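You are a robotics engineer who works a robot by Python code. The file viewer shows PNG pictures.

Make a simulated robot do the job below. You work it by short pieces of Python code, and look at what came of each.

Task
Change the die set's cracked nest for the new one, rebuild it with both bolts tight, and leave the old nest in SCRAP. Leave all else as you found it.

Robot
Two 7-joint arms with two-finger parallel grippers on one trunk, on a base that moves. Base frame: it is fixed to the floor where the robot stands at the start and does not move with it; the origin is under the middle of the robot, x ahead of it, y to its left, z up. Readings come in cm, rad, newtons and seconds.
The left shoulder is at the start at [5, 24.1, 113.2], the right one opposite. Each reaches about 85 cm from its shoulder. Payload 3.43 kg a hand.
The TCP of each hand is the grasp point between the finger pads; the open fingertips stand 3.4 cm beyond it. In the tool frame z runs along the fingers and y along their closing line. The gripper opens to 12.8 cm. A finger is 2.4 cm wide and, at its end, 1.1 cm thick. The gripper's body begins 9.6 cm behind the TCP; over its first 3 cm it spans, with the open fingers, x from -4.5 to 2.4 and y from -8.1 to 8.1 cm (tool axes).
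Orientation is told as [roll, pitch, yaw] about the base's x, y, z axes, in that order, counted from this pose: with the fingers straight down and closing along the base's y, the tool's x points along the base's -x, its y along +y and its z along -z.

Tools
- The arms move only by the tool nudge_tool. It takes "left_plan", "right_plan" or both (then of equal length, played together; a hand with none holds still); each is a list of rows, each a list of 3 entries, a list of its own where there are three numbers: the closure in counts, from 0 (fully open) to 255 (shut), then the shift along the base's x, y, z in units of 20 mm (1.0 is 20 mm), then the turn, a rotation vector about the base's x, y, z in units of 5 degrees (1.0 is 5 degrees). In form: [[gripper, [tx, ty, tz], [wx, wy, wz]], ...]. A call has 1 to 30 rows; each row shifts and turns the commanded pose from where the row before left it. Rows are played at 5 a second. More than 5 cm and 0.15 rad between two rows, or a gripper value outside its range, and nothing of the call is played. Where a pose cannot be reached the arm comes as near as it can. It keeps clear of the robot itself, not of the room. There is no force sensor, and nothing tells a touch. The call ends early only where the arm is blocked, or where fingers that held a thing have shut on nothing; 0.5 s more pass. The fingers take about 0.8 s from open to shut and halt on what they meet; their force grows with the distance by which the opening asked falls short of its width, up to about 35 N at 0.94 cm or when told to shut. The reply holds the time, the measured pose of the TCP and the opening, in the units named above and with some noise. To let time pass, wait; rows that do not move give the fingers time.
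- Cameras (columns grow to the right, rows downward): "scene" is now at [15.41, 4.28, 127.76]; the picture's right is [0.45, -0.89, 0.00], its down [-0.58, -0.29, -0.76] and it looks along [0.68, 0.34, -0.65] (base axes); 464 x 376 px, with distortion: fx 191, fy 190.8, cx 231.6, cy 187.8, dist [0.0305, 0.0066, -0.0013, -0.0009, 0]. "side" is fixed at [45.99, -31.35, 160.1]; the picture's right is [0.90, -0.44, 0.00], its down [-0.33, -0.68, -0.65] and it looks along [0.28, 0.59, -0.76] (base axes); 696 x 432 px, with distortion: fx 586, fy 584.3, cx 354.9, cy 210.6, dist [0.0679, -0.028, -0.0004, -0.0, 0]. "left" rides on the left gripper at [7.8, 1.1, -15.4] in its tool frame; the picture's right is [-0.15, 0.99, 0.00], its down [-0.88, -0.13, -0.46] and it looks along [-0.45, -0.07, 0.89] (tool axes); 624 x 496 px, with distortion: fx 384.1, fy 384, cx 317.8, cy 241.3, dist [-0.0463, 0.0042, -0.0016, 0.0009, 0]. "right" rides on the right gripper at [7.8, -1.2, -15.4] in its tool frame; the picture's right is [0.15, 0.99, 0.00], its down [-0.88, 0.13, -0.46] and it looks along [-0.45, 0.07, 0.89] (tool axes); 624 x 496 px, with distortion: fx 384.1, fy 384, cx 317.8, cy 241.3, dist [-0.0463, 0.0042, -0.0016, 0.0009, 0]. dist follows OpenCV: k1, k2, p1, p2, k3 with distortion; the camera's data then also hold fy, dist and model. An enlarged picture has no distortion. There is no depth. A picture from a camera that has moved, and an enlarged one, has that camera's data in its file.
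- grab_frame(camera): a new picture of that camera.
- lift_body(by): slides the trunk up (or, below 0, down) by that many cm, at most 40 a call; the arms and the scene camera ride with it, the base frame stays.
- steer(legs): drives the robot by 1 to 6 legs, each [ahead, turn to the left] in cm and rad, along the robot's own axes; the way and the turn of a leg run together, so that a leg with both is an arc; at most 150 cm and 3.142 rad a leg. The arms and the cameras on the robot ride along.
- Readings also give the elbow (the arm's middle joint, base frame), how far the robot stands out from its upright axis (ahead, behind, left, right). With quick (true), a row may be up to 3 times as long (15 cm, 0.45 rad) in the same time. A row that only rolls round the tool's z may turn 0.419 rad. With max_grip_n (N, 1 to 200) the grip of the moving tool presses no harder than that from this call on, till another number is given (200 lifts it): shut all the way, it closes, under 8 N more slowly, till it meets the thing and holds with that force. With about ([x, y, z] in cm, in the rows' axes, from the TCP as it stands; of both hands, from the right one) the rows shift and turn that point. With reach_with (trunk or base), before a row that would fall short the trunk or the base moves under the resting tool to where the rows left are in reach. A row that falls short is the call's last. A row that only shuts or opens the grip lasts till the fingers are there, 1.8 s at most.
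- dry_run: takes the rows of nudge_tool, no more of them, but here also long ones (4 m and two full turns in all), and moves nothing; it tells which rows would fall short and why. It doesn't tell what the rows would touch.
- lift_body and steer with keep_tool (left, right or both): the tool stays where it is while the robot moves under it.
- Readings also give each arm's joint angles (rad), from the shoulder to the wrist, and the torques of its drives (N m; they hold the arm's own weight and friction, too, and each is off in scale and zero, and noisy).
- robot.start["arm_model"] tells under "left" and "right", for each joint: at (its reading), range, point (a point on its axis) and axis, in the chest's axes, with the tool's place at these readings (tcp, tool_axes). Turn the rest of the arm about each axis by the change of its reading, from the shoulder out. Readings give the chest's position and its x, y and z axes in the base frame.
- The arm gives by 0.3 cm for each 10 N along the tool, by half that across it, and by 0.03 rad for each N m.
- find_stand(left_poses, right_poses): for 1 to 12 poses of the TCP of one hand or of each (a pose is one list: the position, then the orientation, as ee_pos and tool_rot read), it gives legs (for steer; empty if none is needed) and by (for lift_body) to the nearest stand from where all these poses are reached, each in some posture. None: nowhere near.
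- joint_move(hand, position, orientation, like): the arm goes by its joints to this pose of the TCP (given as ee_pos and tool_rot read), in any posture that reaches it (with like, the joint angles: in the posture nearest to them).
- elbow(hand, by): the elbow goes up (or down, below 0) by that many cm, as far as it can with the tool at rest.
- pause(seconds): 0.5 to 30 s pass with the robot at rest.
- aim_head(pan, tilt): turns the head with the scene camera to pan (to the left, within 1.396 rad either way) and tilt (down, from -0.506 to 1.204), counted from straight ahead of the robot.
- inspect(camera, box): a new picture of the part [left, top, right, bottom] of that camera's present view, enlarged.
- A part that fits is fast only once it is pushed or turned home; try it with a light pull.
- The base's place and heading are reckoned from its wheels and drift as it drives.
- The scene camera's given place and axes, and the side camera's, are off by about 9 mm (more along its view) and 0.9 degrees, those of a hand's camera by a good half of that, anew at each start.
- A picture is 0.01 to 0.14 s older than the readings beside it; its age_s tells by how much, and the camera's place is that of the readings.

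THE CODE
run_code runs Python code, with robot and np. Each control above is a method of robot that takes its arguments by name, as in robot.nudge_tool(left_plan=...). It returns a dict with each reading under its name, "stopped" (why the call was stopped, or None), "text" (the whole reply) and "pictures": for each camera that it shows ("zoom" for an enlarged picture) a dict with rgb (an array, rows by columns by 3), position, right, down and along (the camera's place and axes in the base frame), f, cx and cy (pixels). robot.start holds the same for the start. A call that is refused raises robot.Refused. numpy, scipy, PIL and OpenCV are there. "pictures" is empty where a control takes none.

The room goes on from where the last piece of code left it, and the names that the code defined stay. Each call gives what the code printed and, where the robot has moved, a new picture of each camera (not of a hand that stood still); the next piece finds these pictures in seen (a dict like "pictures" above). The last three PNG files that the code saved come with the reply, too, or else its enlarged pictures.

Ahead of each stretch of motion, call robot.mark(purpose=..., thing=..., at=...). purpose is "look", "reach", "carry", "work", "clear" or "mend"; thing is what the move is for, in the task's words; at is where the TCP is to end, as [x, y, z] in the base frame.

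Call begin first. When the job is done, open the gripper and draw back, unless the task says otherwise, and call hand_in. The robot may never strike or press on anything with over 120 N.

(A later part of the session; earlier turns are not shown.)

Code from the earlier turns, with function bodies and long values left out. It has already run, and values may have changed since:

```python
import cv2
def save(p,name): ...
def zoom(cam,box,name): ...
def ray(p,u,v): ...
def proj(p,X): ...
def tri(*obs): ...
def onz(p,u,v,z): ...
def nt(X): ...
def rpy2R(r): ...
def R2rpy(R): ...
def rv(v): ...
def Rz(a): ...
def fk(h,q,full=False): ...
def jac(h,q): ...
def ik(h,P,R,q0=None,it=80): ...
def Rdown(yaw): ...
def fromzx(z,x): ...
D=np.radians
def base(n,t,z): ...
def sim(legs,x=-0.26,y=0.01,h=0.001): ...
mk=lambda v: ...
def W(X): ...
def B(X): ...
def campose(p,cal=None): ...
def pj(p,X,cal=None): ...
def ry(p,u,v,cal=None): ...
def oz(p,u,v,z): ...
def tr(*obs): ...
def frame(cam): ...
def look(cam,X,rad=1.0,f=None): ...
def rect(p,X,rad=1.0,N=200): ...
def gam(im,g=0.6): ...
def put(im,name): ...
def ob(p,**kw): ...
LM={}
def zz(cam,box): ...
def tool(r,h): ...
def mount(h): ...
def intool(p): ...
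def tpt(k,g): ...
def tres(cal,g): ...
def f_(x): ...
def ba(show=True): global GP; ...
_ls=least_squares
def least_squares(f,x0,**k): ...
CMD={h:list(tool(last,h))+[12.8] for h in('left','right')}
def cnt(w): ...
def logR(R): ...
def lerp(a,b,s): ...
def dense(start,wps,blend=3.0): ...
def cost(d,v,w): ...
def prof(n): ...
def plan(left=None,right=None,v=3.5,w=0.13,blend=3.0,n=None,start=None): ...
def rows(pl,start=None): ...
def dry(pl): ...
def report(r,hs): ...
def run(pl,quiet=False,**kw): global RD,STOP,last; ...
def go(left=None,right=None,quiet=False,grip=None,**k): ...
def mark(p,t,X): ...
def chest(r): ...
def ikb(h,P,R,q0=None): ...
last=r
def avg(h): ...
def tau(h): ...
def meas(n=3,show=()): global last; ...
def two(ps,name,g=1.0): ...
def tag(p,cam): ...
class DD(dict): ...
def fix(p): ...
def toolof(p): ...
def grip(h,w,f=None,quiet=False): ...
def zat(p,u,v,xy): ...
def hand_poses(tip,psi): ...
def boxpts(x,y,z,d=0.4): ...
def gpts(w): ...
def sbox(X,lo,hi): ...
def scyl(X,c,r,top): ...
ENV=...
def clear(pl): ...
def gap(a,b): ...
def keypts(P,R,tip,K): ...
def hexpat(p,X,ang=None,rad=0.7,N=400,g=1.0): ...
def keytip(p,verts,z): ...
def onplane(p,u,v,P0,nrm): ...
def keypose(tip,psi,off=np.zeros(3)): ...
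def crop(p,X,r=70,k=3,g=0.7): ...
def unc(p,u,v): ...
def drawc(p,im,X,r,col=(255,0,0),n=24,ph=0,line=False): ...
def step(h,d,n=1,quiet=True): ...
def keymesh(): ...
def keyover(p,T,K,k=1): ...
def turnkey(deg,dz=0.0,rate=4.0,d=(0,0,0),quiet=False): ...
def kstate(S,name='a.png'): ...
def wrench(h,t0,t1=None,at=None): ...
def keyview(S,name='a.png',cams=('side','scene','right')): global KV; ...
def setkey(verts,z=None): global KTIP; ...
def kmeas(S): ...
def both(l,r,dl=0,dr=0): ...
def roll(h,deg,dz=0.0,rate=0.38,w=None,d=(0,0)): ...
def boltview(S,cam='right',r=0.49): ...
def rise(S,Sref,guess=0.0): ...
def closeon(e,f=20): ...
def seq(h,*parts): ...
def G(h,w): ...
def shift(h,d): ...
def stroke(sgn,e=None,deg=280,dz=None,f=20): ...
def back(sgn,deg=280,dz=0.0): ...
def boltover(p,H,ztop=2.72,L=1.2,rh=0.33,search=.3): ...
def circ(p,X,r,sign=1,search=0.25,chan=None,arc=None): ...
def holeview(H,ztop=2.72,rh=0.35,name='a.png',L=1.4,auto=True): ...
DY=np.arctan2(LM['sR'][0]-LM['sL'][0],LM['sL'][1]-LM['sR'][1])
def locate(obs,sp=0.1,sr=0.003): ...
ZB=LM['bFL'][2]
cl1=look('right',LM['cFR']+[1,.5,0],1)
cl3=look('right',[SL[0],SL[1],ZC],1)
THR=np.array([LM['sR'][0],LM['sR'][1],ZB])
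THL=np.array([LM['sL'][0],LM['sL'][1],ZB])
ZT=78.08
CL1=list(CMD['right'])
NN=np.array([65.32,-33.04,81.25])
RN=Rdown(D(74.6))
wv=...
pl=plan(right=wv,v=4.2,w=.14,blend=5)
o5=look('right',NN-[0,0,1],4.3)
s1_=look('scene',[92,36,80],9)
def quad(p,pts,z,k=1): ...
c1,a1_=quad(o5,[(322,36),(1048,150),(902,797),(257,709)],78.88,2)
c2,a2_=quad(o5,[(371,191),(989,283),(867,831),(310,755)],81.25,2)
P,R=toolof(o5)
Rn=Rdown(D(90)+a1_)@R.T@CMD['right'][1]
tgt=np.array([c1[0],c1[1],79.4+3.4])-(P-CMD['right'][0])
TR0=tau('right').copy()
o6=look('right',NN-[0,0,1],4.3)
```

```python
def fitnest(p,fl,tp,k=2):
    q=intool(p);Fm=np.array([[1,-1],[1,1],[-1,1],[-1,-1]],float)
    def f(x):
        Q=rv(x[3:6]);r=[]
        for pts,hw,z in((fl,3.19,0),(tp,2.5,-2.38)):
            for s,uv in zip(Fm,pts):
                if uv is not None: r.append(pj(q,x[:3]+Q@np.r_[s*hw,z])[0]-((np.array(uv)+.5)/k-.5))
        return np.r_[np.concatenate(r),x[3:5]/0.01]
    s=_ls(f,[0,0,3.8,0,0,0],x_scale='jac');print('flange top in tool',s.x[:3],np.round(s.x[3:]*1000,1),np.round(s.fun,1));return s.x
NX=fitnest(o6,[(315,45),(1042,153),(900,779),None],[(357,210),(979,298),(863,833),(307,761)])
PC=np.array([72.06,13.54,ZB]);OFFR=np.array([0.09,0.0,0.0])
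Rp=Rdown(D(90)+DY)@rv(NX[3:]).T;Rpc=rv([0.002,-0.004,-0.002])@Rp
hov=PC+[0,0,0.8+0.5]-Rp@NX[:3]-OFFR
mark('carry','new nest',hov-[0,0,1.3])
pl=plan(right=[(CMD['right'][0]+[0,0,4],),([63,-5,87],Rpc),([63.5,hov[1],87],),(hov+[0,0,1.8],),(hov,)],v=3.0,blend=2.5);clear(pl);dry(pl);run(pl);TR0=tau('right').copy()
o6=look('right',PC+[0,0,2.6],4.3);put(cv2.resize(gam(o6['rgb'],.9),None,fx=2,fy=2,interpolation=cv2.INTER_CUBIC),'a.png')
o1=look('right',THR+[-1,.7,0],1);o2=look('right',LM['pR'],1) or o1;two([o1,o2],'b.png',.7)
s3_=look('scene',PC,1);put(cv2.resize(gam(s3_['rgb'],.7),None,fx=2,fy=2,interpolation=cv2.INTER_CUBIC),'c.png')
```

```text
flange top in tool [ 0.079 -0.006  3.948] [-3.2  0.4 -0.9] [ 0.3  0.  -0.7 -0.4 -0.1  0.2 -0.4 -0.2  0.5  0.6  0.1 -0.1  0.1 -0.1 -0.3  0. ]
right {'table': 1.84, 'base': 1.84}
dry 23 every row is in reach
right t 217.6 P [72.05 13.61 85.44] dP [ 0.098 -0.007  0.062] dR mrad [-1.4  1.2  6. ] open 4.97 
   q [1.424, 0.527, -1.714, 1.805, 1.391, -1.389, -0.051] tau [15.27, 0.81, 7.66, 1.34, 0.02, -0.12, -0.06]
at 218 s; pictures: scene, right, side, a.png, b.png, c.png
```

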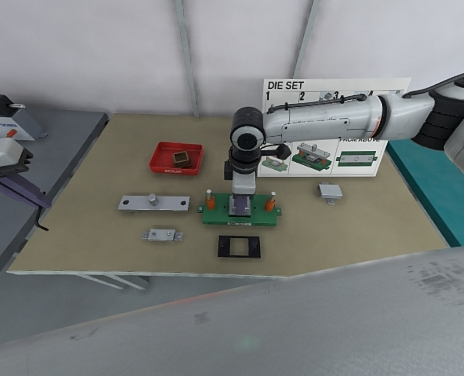

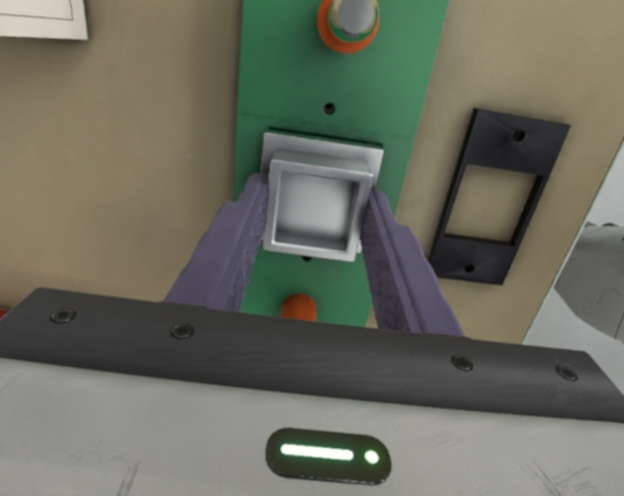

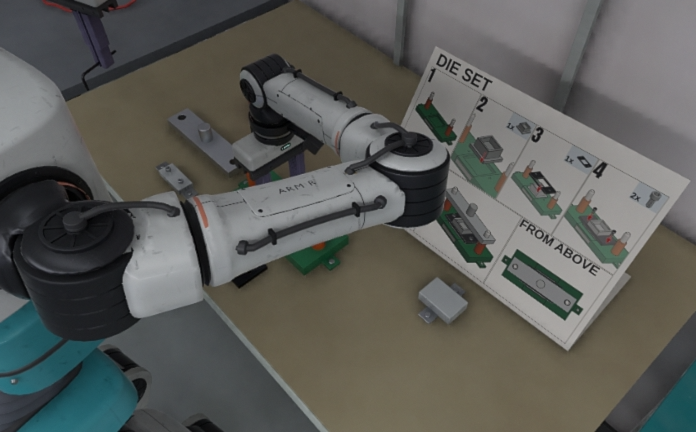

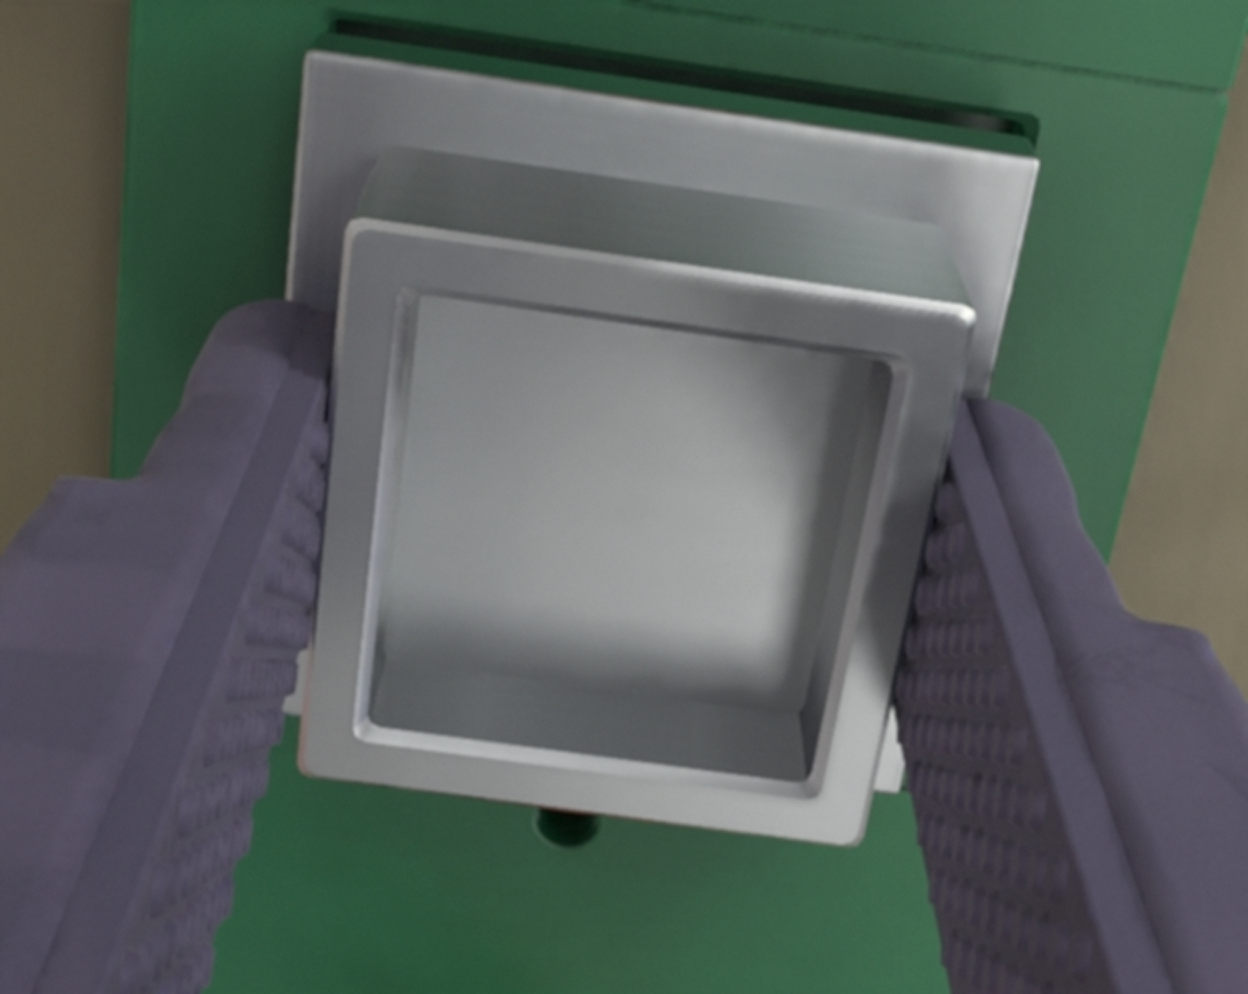

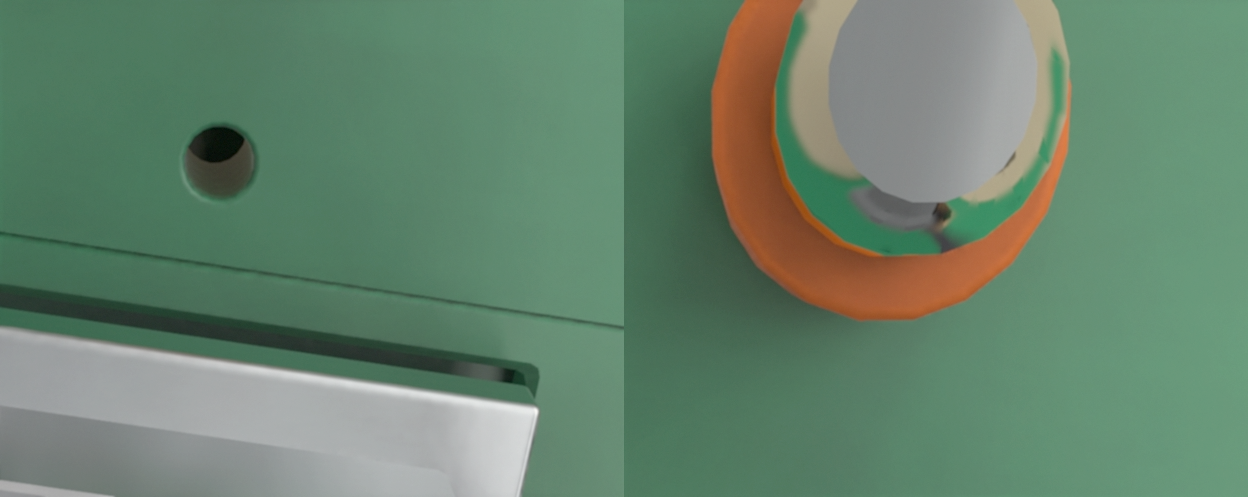

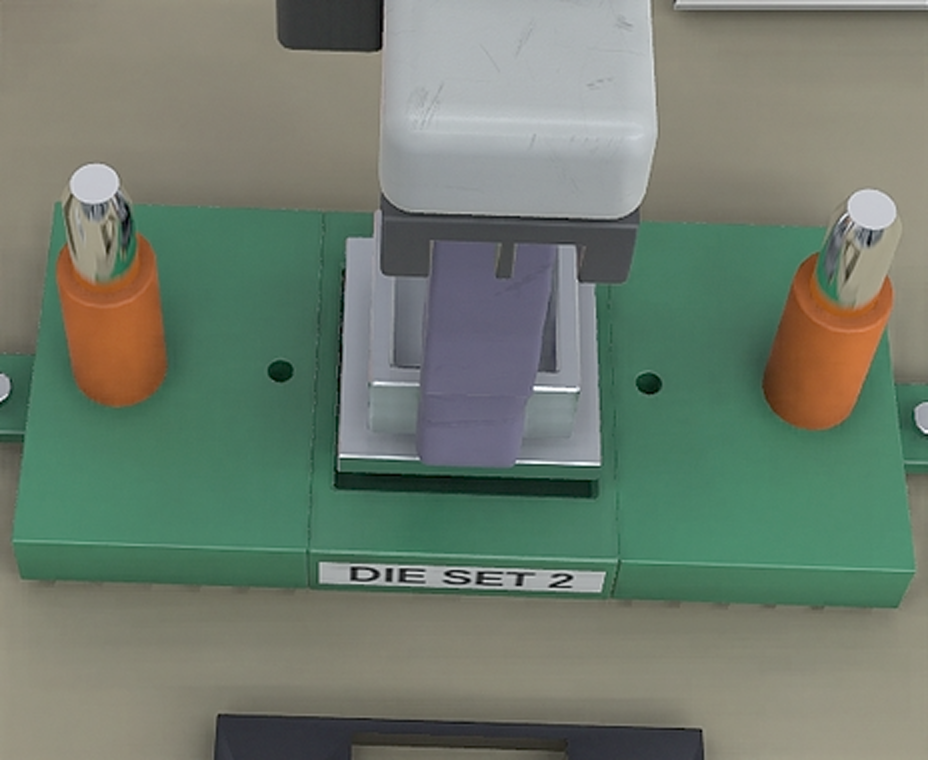

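```python
NX=fitnest(o6,[(304,50),(1043,157),(900,793),None],[(346,215),(979,304),(861,849),(296,775)])
fx,P,R=locate([(o1,THR,218.5,162),(o6,THL,568/2-.25,824/2-.25)])
print('pocket corners',oz(fx(o6),328/2,13/2,ZB),oz(fx(o1),542,365,ZB))
PC=(THR+THL)/2;PC[1]-=0.01
e=PC-(P+R@NX[:3]);ey=logR(Rdown(D(90)+DY)@(R@rv(NX[3:])).T);print(e,ey*1000)
assert np.linalg.norm(e[:2])<0.3
go(right=[(CMD['right'][0]+[e[0],e[1],-0.35],rv([0,0,ey[2]])@CMD['right'][1]),(CMD['right'][0]+[e[0],e[1],e[2]+0.4],)],v=0.35,blend=0.1);F=wrench('right',TR0,at=PC)[0];print(F)
if F[2]>-2.5:
    step('right',[0,0,-0.5],n=2,quiet=False);print(wrench('right',TR0,at=PC)[0])
o6=look('right',PC+[0,0,2.6],4.3);s3_=look('scene',PC,1);put(np.hstack([gam(o6['rgb'],.8),cv2.resize(gam(s3_['rgb'],.7),(607,497))]),'a.png')
```

```text
flange top in tool [0.087 0.003 3.907] [-5.8 -0.8 -3. ] [ 0.4 -0.7 -0.8 -0.4 -0.2  0.6 -0.3  0.   0.2  0.7  0.4 -0.4  0.4  0.2 -0.6 -0.1]
locate res [ 0.1  0.2 -0.5 -0.7] tool [72.108 13.577 85.39 ] -cmd [ 0.156 -0.041  0.012] [-1.8  2.8  3.2]
pocket corners [75.3   10.281 80.13 ] [68.749 10.218 80.13 ]
[-0.05   0.06  -1.353] [-1.353 -1.362 -3.258]
right t 218.6 P [72.026 13.669 84.39 ] dP [ 0.124 -0.008 -0.035] dR mrad [-1.4  3.2  9.2] open 4.97 
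   q [1.408, 0.52, -1.723, 1.794, 1.374, -1.377, -0.051] tau [14.63, 0.21, 7.26, 1.09, -0.07, -0.09, -0.05]
[ 0.3  0.2 -1.7]
right t 219.3 P [71.941 13.559 84.1  ] dP [ 0.039 -0.118  0.175] dR mrad [-1.4  3.2  9.2] open 4.97 
   q [1.4, 0.518, -1.726, 1.789, 1.367, -1.37, -0.052] tau [14.39, -0.15, 7.16, 0.86, -0.1, -0.04, -0.07]
[ 0.5  0.4 -2.4]
at 219 s; pictures: scene, right, side, a.png
```

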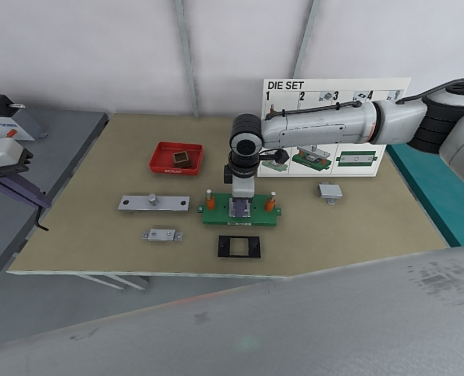

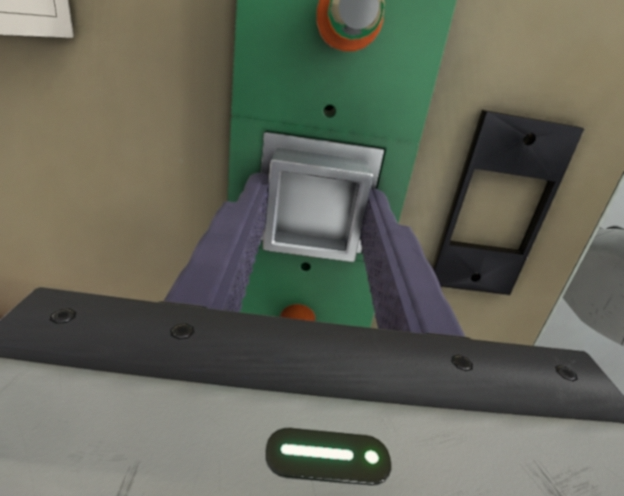

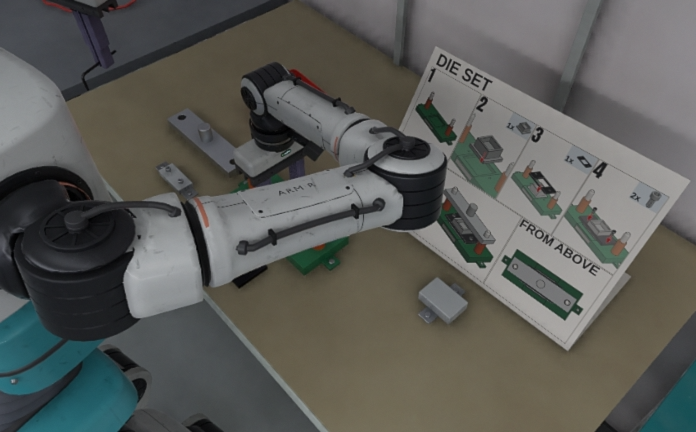

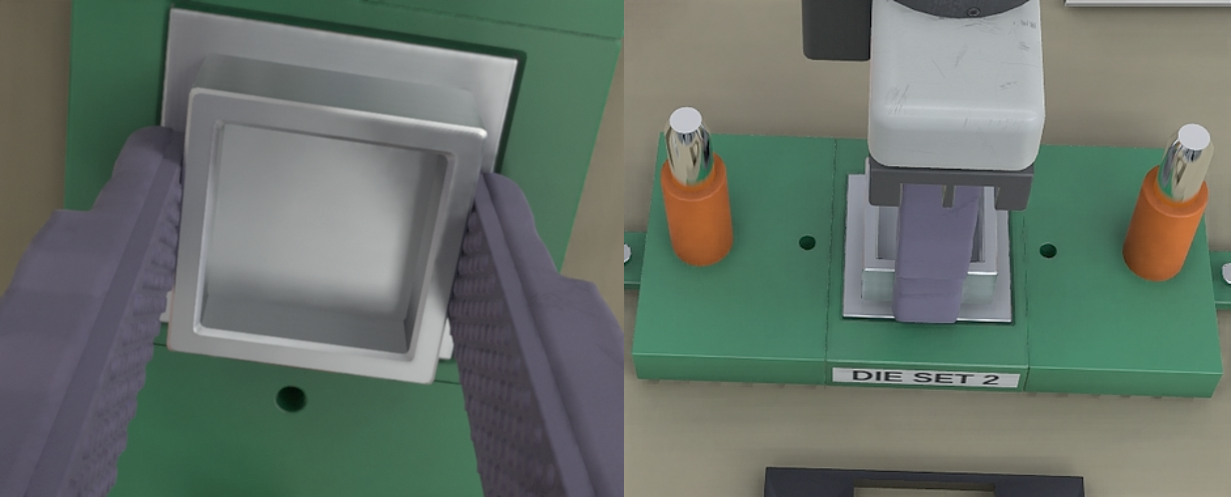

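```python
mark('work','new nest',CMD['right'][0]-[0,0,.2])
step('right',[-0.02,0,-0.22],quiet=False);print(wrench('right',TR0,at=PC)[0])
mark('clear','new nest',CMD['right'][0]+[0,0,3.5])
grip('right',7.2)
o6=look('right',PC+[0,0,1.6],4.6);put(cv2.resize(gam(o6['rgb'],.8),None,fx=2,fy=2,interpolation=cv2.INTER_CUBIC),'a.png')
o1=look('right',THR+[-1,.7,0],1);put(gam(o1['rgb'],.7),'b.png')
```

```text
right t 219.8 P [72.042 13.654 84.01 ] dP [ 0.16  -0.023  0.305] dR mrad [-1.4  1.2  9.2] open 4.97 
   q [1.398, 0.517, -1.726, 1.787, 1.363, -1.368, -0.052] tau [13.47, 0.15, 6.19, 1.03, -0.31, 0.02, 0.01]
[ 1.1  0.6 -5.8]
right t 220.6 P [72.13  13.669 83.94 ] dP [ 0.249 -0.008  0.235] dR mrad [-0.4  1.2  6.2] open 7.18 
   q [1.396, 0.517, -1.728, 1.785, 1.361, -1.367, -0.052] tau [12.56, 0.26, 5.66, 0.94, -0.01, -0.1, -0.06]
at 221 s; pictures: scene, right, side, a.png, b.png
```

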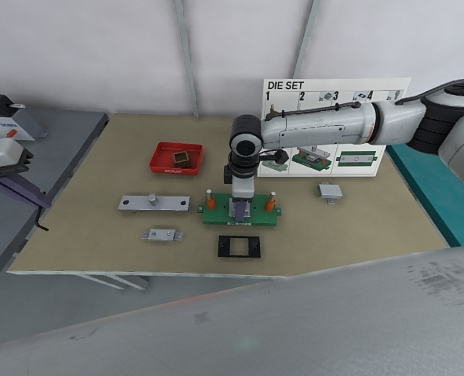

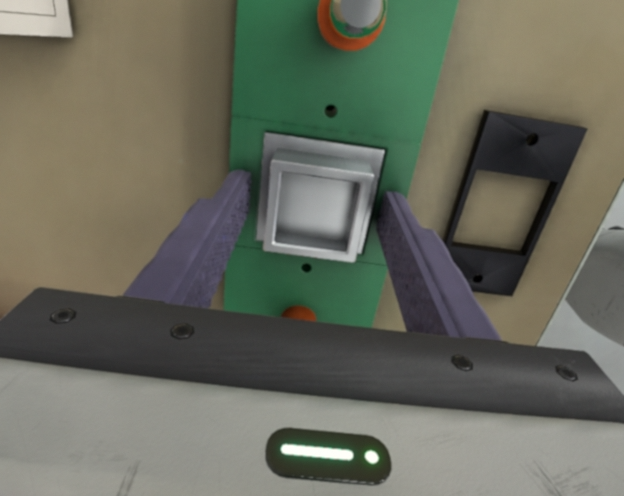

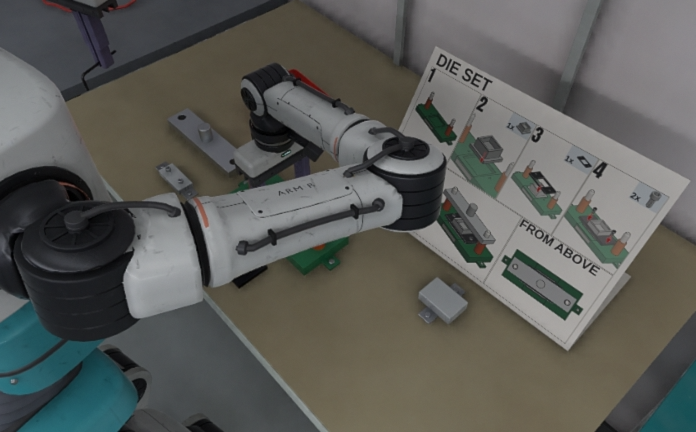

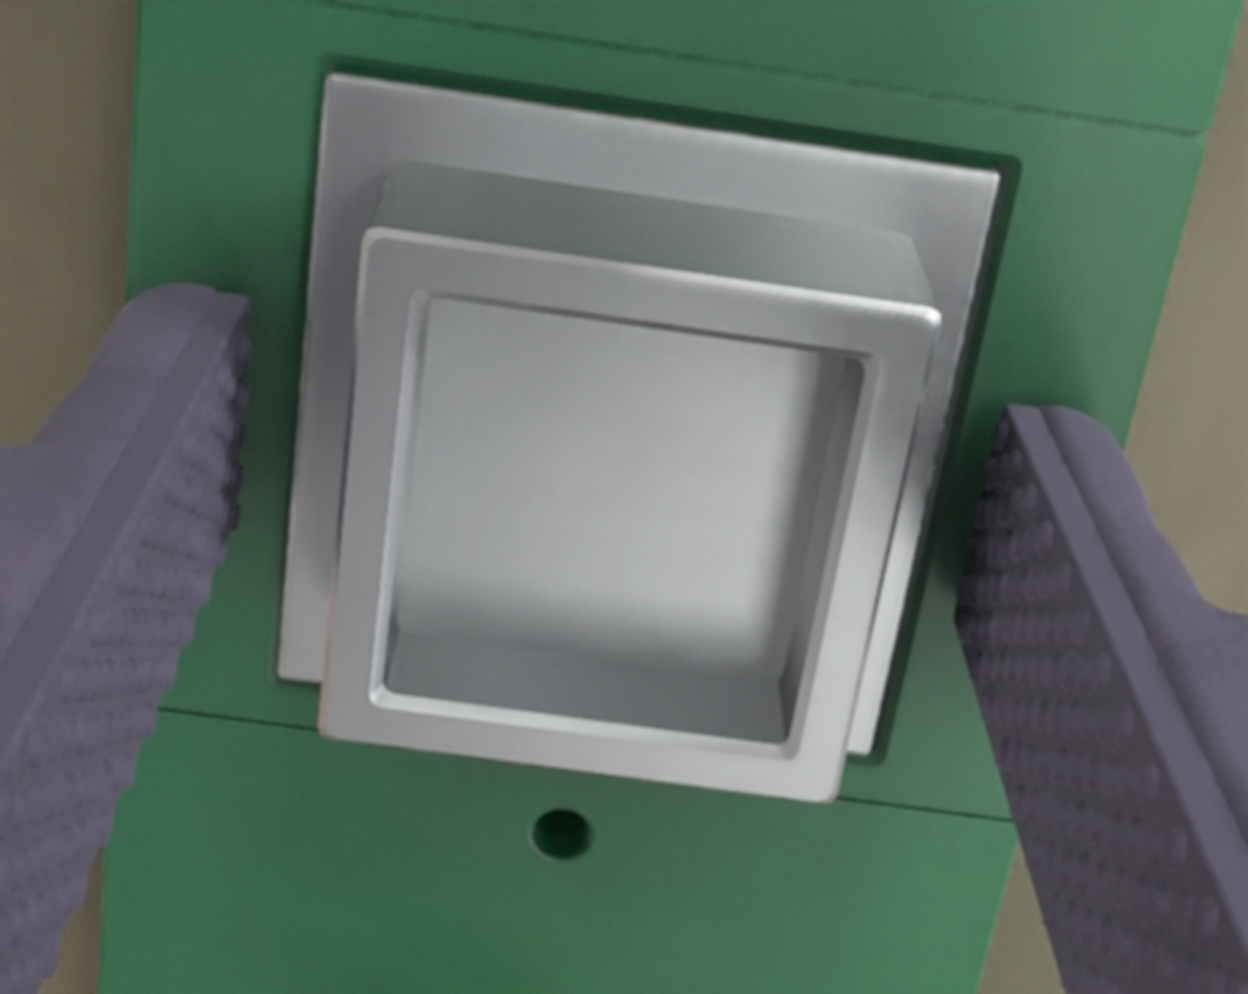

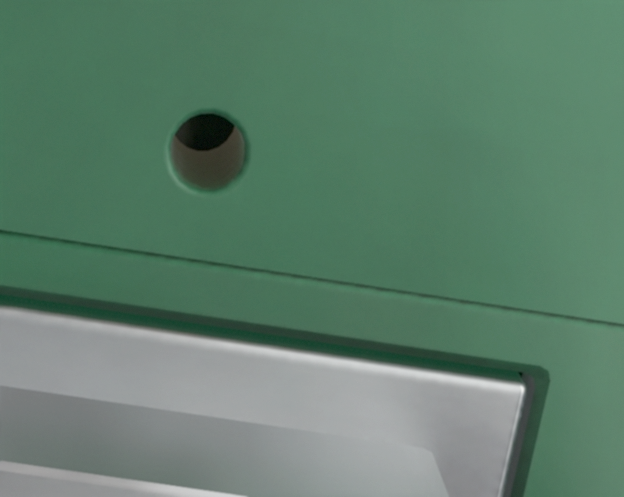

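```python
fx,P,R=locate([(o1,THR,208,151),(o6,THL,561/2-.25,834/2-.25),(o6,[67.122,9.826,ZB],1203/2,133/2)])
NX=fitnest(o6,[(325,71),(1002,172),(869,756),(276,679)],[(363,224),(944,307),(836,804),(317,737)])
print('nest flange top',P+R@NX[:3],'pocket',PC,logR(R@rv(NX[3:])@Rdown(D(90)+DY).T)*1000)
NC,_=quad(fx(o6),[(363,224),(944,307),(836,804),(317,737)],82.5,2);quad(fx(o6),[(325,71),(1002,172),(869,756),(276,679)],ZB,2);quad(fx(o6),[(320,53),(1024,157),(885,768),(266,686)],ZB,2)
mark('reach','clamp plate',CL1[0])
go(right=[(CMD['right'][0]+[0,0,3.6],),(CL1[0]+[0,0,5.6],CL1[1],7.0),(CL1[0]+[0,0,1.3],)],v=2.5,blend=1.2)
cc=CL1[0]+[0.08,0,0];cc[2]=ZT+0.84
c1_=look('right',cc+[-1.5,-5.3,0],1);c2_=look('right',cc+[1.5,-5.3,0],1);c3_=look('right',cc+[0,4.7,0],1);put(np.hstack([gam(p['rgb'],.7) for p in(c2_,c1_)]),'a.png');put(gam(c3_['rgb'],.7),'b.png')
o7=look('right',PC+[-2,0,0],4);put(gam(o7['rgb'],.7),'c.png')
```

```text
locate res [-0.6 -1.   1.1 -0.7  0.4  2.8] tool [72.127 13.693 83.974] -cmd [0.245 0.016 0.269] [-1.5  2.2  4.9]
flange top in tool [0.107 0.016 3.791] [-2.9 -3.3 -0.3] [ 0.1 -0.  -0.7 -0.5 -0.1 -0.1  0.5 -0.4  0.1 -0.3  0.4  0.1 -0.3  0.6 -0.   0.5 -0.3 -0.3]
nest flange top [72.13  13.59  80.183] pocket [72.072 13.552 80.13 ] [ 4.169 -2.113 -0.899]
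centre [72.124 13.603 82.5  ] sides [5.01 5.01 5.02 5.01] yaw 0.2
centre [72.127 13.617 80.13 ] sides [6.41 6.4  6.41 6.42] yaw 0.09
centre [72.073 13.591 80.13 ] sides [6.64 6.69 6.71 6.68] yaw 0.04
right t 223.3 P [60.533 13.432 82.88 ] dP [ 0.078 -0.161 -0.022] dR mrad [ 1.7 -0.   3.5] open 7.18 
   q [1.339, 0.497, -1.791, 2.128, 1.213, -1.407, 0.33] tau [10.55, 0.12, 4.76, 1.85, -0.08, -0.12, 0.0]
at 223 s; pictures: scene, right, side, a.png, b.png, c.png
```

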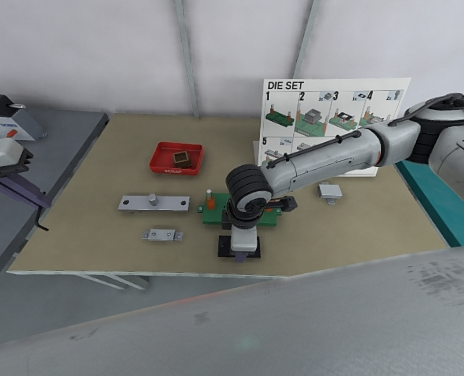

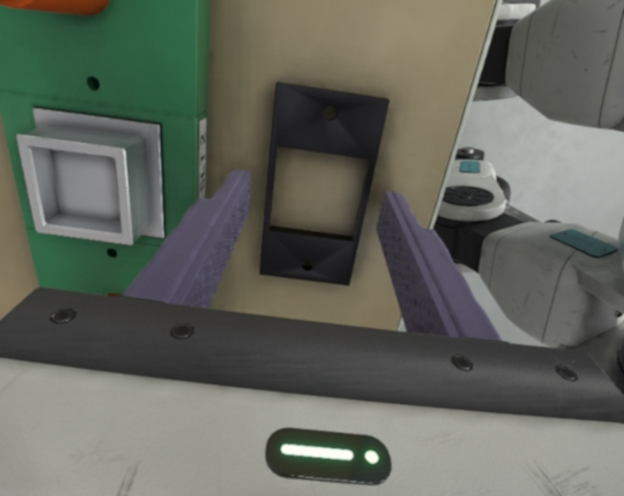

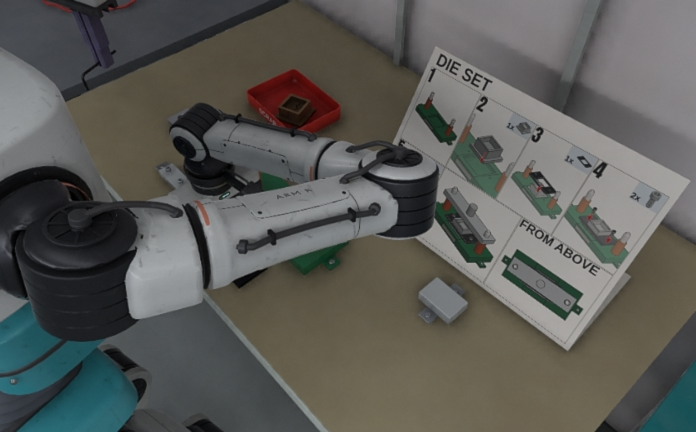

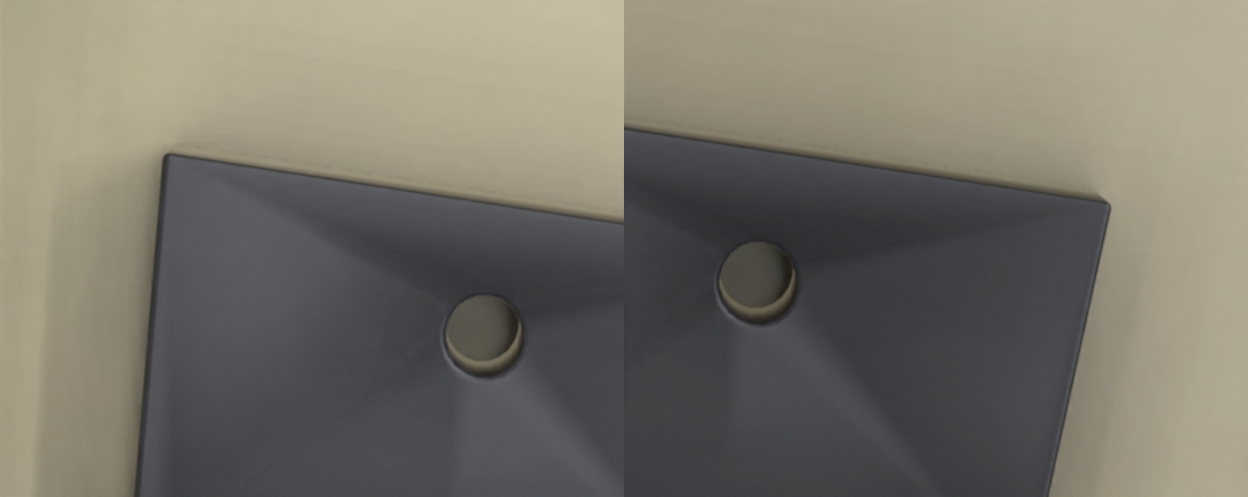

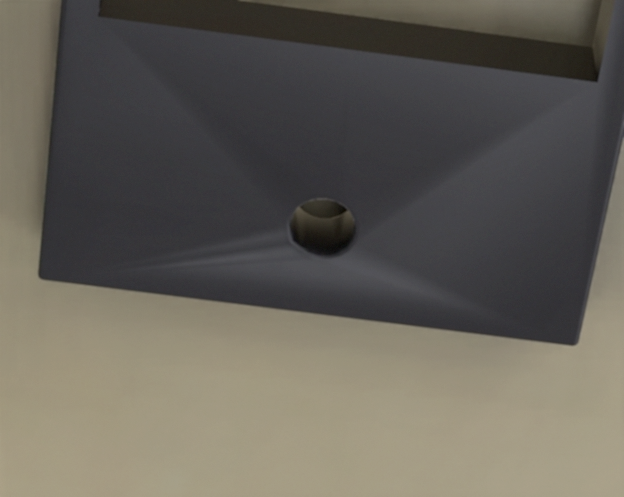

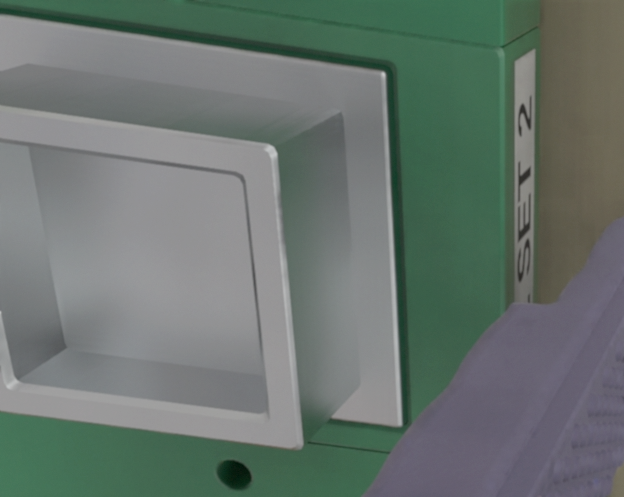

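```python
zc=ZT+0.84;X=np.array([oz(c2_,162,154,zc),oz(c1_,1112-624,205,zc),oz(c3_,578,346,zc),oz(c3_,37,279,zc)]);E=np.roll(X,-1,0)-X;print(np.linalg.norm(E,axis=1),np.linalg.norm(oz(c3_,98,16,zc)-oz(c3_,598,81,zc)))
ang=np.angle(np.mean(np.exp(4j*np.arctan2(E[:,1],E[:,0]))))/4;cc=X.mean(0);P,R=toolof(c1_);print(cc,np.degrees(ang),P)
d_=np.array([cc[0],cc[1],ZT+0.2])-(P+R@[0,0,3.4]);ey=logR(Rdown(D(90)+ang)@R.T);print(d_,ey)
go(right=[(CMD['right'][0]+d_,rv([0,0,ey[2]])@CMD['right'][1],6.8)],v=0.8)
grip('right',0,30);assert 5.6<last['right_opening']<6
CL2=list(CMD['right']);dd=np.array([PC[0]+0.02-cc[0],PC[1]+0.02-cc[1],ZB-ZT])
mark('carry','clamp plate',CL2[0]+dd)
go(right=[(CL2[0]+[0,0,5.9],),(CL2[0]+dd+[0,0,3.85],Rz(DY-ang)@CL2[1]),(CL2[0]+dd+[0,0,2.85],)],v=2.0,blend=0.9);TR0=tau('right').copy()
P,R=avg('right');cc=P+R@[0,0,2.8]
c1_=look('right',cc+[-1.9,-4.9,0],1);c2_=look('right',cc+[1.9,-4.9,0],1);c3_=look('right',cc+[0,4.3,0],3);c4_=look('right',cc+[0,0,-.5],3.6)
put(np.hstack([gam(p['rgb'],.7) for p in(c2_,c1_)]),'a.png');two([c3_,c4_],'b.png',.7)
```

```text
[ 5.811 11.399  5.806 11.412] 5.04836090522447
[60.461 13.413 78.92 ] 0.3155900711368533 [60.512 13.48  82.922]
[-0.071 -0.072 -1.242] [-0.002  0.006  0.003]
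right t 224.2 P [60.586 13.468 81.91 ] dP [ 0.201 -0.052  0.251] dR mrad [-8.3  1.   2.6] open 6.78 
   q [1.319, 0.487, -1.808, 2.107, 1.19, -1.398, 0.326] tau [10.99, 0.84, 5.03, 2.09, 0.01, -0.16, -0.03]
right t 225.3 P [60.554 13.467 81.92 ] dP [ 0.169 -0.053  0.261] dR mrad [-8.3  3.   2.6] open 5.89 
   q [1.319, 0.487, -1.806, 2.107, 1.192, -1.398, 0.326] tau [10.69, 0.94, 5.04, 2.08, -0.16, 0.05, -0.1]
right t 228.2 P [71.995 13.741 86.77 ] dP [-0.02   0.062  0.211] dR mrad [-8.3  3.   5.4] open 5.89 
   q [1.435, 0.522, -1.684, 1.808, 1.408, -1.431, -0.051] tau [13.99, 0.33, 6.63, 0.94, -0.09, -0.09, -0.01]
at 228 s; pictures: scene, right, side, a.png, b.png
```

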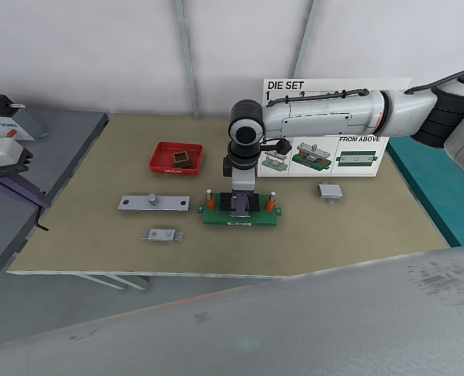

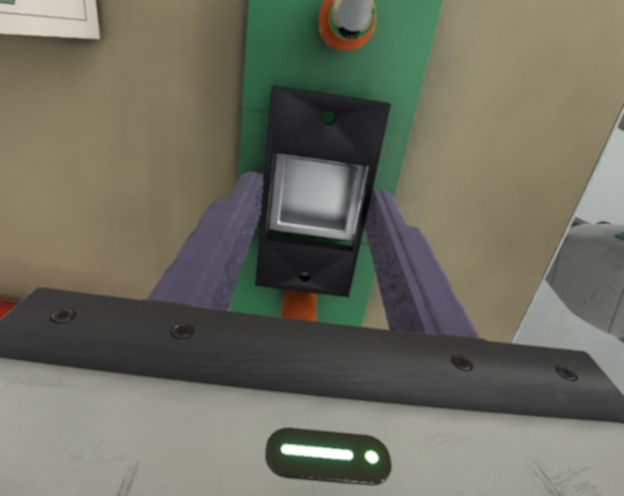

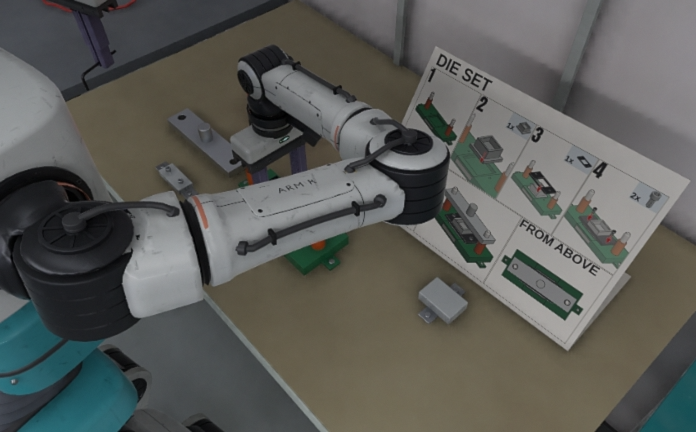

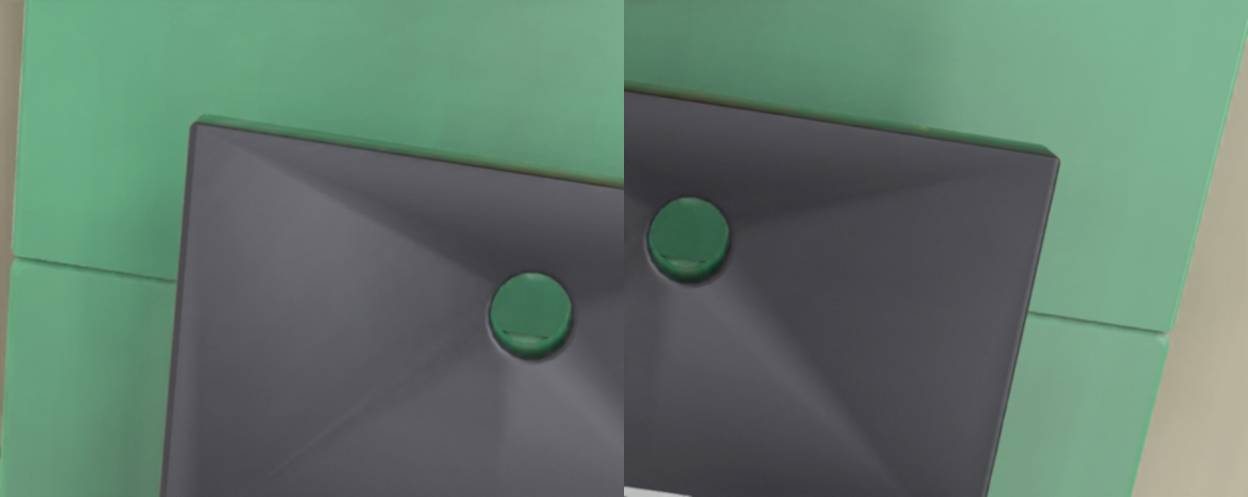

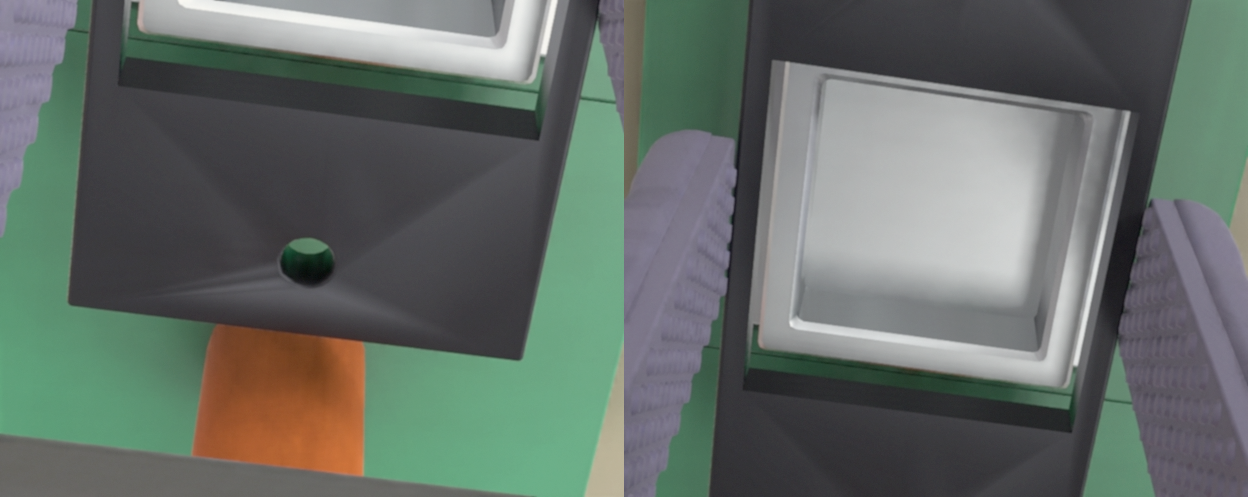

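```python
def fitplate(obs,prior=0.02):
    f=lambda x:np.r_[np.concatenate([pj(intool(p),x[:3]+rv(x[3:])@np.array([sx*5.783,sy*2.925,0]))[0]-[u,v] for p,sx,sy,u,v in obs]),x[3:5]/prior]
    s=_ls(f,[0,0,2.8,0,0,0],x_scale='jac');print('plate top in tool',s.x[:3],np.round(s.x[3:]*1000,1),np.round(s.fun,1));return s.x
PX=fitplate([(c2_,1,-1,190,123),(c1_,1,1,1061-624,156),(c3_,-1,1,523,361),(c3_,-1,-1,68,305)])
print('first grip');fitplate([(cl1,1,1,459,204),(cl3,-1,-1,21,300),(cl3,-1,1,595,368),(cl1,4.71/5.783,0,80,287)])
q=intool(c4_);Q=rv(PX[3:]);Wn=np.array([Q.T@(onplane(q,u-624,v,PX[:3],Q[:,2])-PX[:3]) for u,v in((772,60),(1137,112),(1072,432),(743,391))]);print('window',Wn)
GF=np.array([67.122,9.83,ZB]);GB=np.array([2*THR[0]-67.122-0.005,9.855,ZB])
fx,P,R=locate([(c1_,GF,1169-624,334),(c2_,GB,13,257),(c3_,NC+Rz(DY)@[2.5,2.5,0],137,36),(c3_,NC+Rz(DY)@[-2.5,2.5,0],535,85)])
cc=P+R@PX[:3];print('plate',cc,'nest',NC,logR(R@rv(PX[3:])@Rdown(D(90)+DY).T)*1000)
```

```text
plate top in tool [-0.097  0.001  3.112] [-3.9 -3.7 -3.4] [-0.2 -1.  -0.2  0.8 -0.4 -0.2  1.   0.5 -0.2 -0.2]
first grip
plate top in tool [ 0.055 -0.001  2.776] [-1.   4.6 -4.7] [ 0.3 -0.7  1.3  0.3 -1.6  0.2 -0.1  0.3 -0.   0.2]
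window [[ 2.555 -2.557 -0.   ]
 [ 2.554  2.514  0.   ]
 [-2.552  2.543  0.   ]
 [-2.576 -2.55   0.   ]]
locate res [ 1.8  1.1 -1.1  2.3 -1.1 -4.1 -0.  -0.4] tool [72.151 13.734 86.602] -cmd [0.135 0.055 0.043] [-8.5  4.8  2.9]
plate [72.153 13.805 83.489] nest [72.124 13.603 82.5  ] [-4.572  2.776  2.902]
at 228 s; pictures: none, as the robot has not moved
```

```python
def track(ref,X,p,rad=0.5,N=100,search=0.4):
    """shift (n,t) at which the patch round X of picture ref shows in picture p"""
    a=rect(ref,X,rad,N).astype(np.float32);M=int(round(N*(rad+search)/rad));b=rect(p,X,rad*M/N,M).astype(np.float32)
    r=cv2.matchTemplate(b,a,cv2.TM_CCOEFF_NORMED);i,j=np.unravel_index(r.argmax(),r.shape);sub=lambda a,b,c:0.5*(a-c)/(a-2*b+c)
    di=sub(r[i-1,j],r[i,j],r[i+1,j]) if 0<i<r.shape[0]-1 else 0;dj=sub(r[i,j-1],r[i,j],r[i,j+1]) if 0<j<r.shape[1]-1 else 0
    return -np.array([i+di-(M-N)/2,j+dj-(M-N)/2,0])*2*rad/N,float(r.max())
REF=[(fx(c1_),oz(fx(c1_),1169-624,334,ZB)),(fx(c2_),oz(fx(c2_),13,257,ZB)+[-0.38,0,0])]
def relocate(refs,cam='right',rad=0.5):
    obs=[]
    for ref,X in refs:
        p=look(cam,X,1)
        if p is None: continue
        d,sc=track(ref,X,p,rad)
        if sc>0.6: obs.append((p,X,*pj(p,X+d)[0]))
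        else: print('lost',X,sc)
    return locate(obs)
go(right=[(CMD['right'][0]+[-0.03,-0.19,0],rv([0.004,-0.002,-0.002])@CMD['right'][1])],n=1)
fx,P,R=relocate(REF);cc=P+R@PX[:3];print('plate',cc,'nest',NC,logR(R@rv(PX[3:])@Rdown(D(90)+DY).T)*1000)
c4_=look('right',cc+[0,0,-.5],3.6);s3_=look('scene',PC,1);put(np.hstack([gam(c4_['rgb'],.7),cv2.resize(gam(s3_['rgb'],.7),(607,497))]),'a.png')
```

```text
right t 228.8 P [72.218 13.476 86.67 ] dP [ 0.233 -0.013  0.111] dR mrad [-3.3  7.   5.5] open 5.89 
   q [1.433, 0.536, -1.682, 1.817, 1.407, -1.424, -0.056] tau [14.15, 0.81, 6.77, 1.16, 0.05, -0.18, -0.09]
locate res [-0.6  0.1  0.6 -0.1] tool [72.166 13.529 86.643] -cmd [0.18  0.04  0.085] [-2.8  5.6  5.1]
plate [72.171 13.63  83.532] nest [72.124 13.603 82.5  ] [5.169 1.59  3.061]
at 229 s; pictures: scene, side, a.png
```

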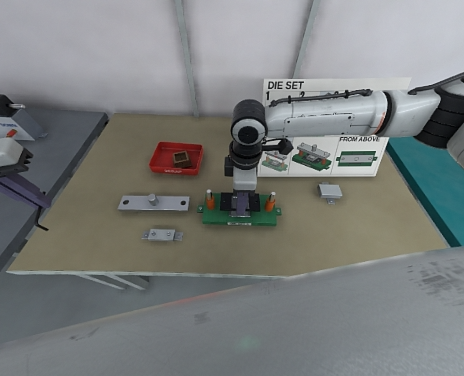

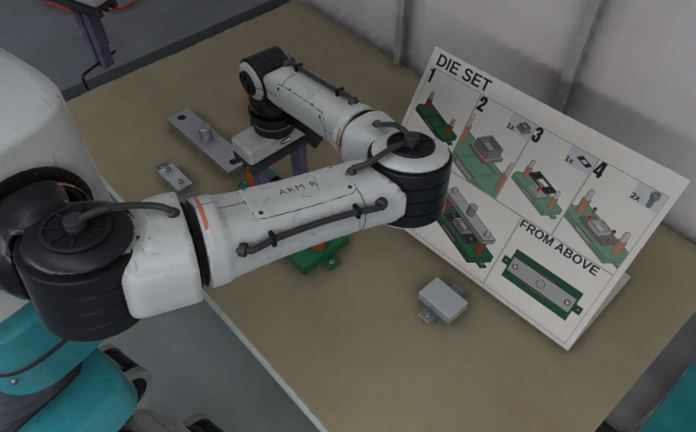

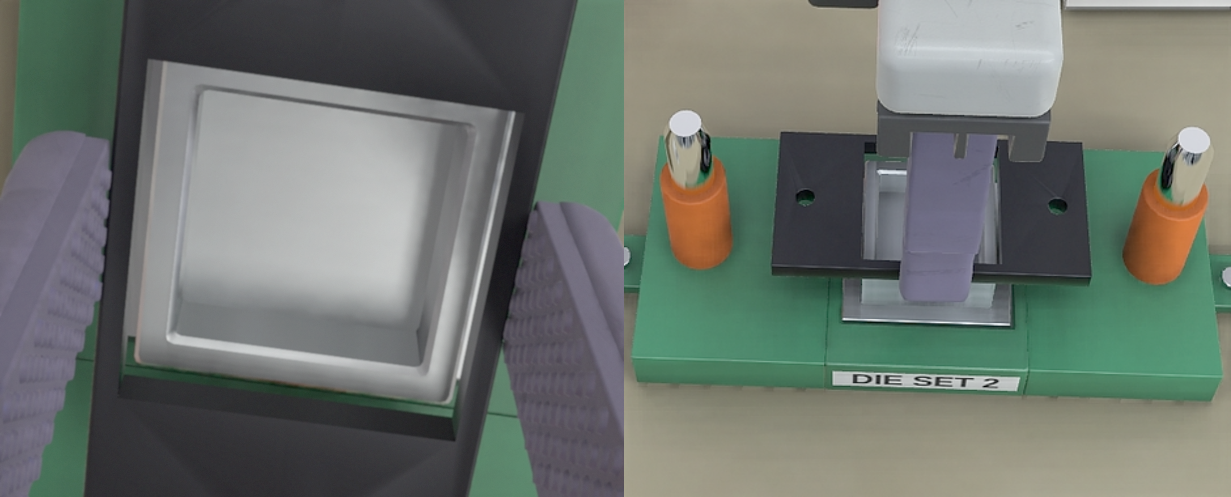

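```python
def platestate():
    fx,P,R=relocate(REF);cc=P+R@PX[:3];F=wrench('right',TR0,at=cc)[0];print('plate',cc,logR(R@rv(PX[3:])@Rdown(D(90)+DY).T)*1000,'F',F);return cc,F,fx
step('right',[-0.05,-0.025,-0.45],n=2);cc,F,fx=platestate()
c4_=look('right',cc+[0,0,-.5],3.6);s3_=look('scene',PC,1);put(np.hstack([gam(c4_['rgb'],.7),cv2.resize(gam(s3_['rgb'],.7),(607,497))]),'a.png')
```

```text
locate res [-0.4  0.3  0.3 -0.2] tool [72.159 13.522 86.189] -cmd [0.224 0.058 0.081] [-2.1  5.9  5.1]
plate [72.164 13.625 83.078] [5.835 1.858 3.103] F [ 0.1  0.  -0.9]
at 230 s; pictures: scene, right, side, a.png
```

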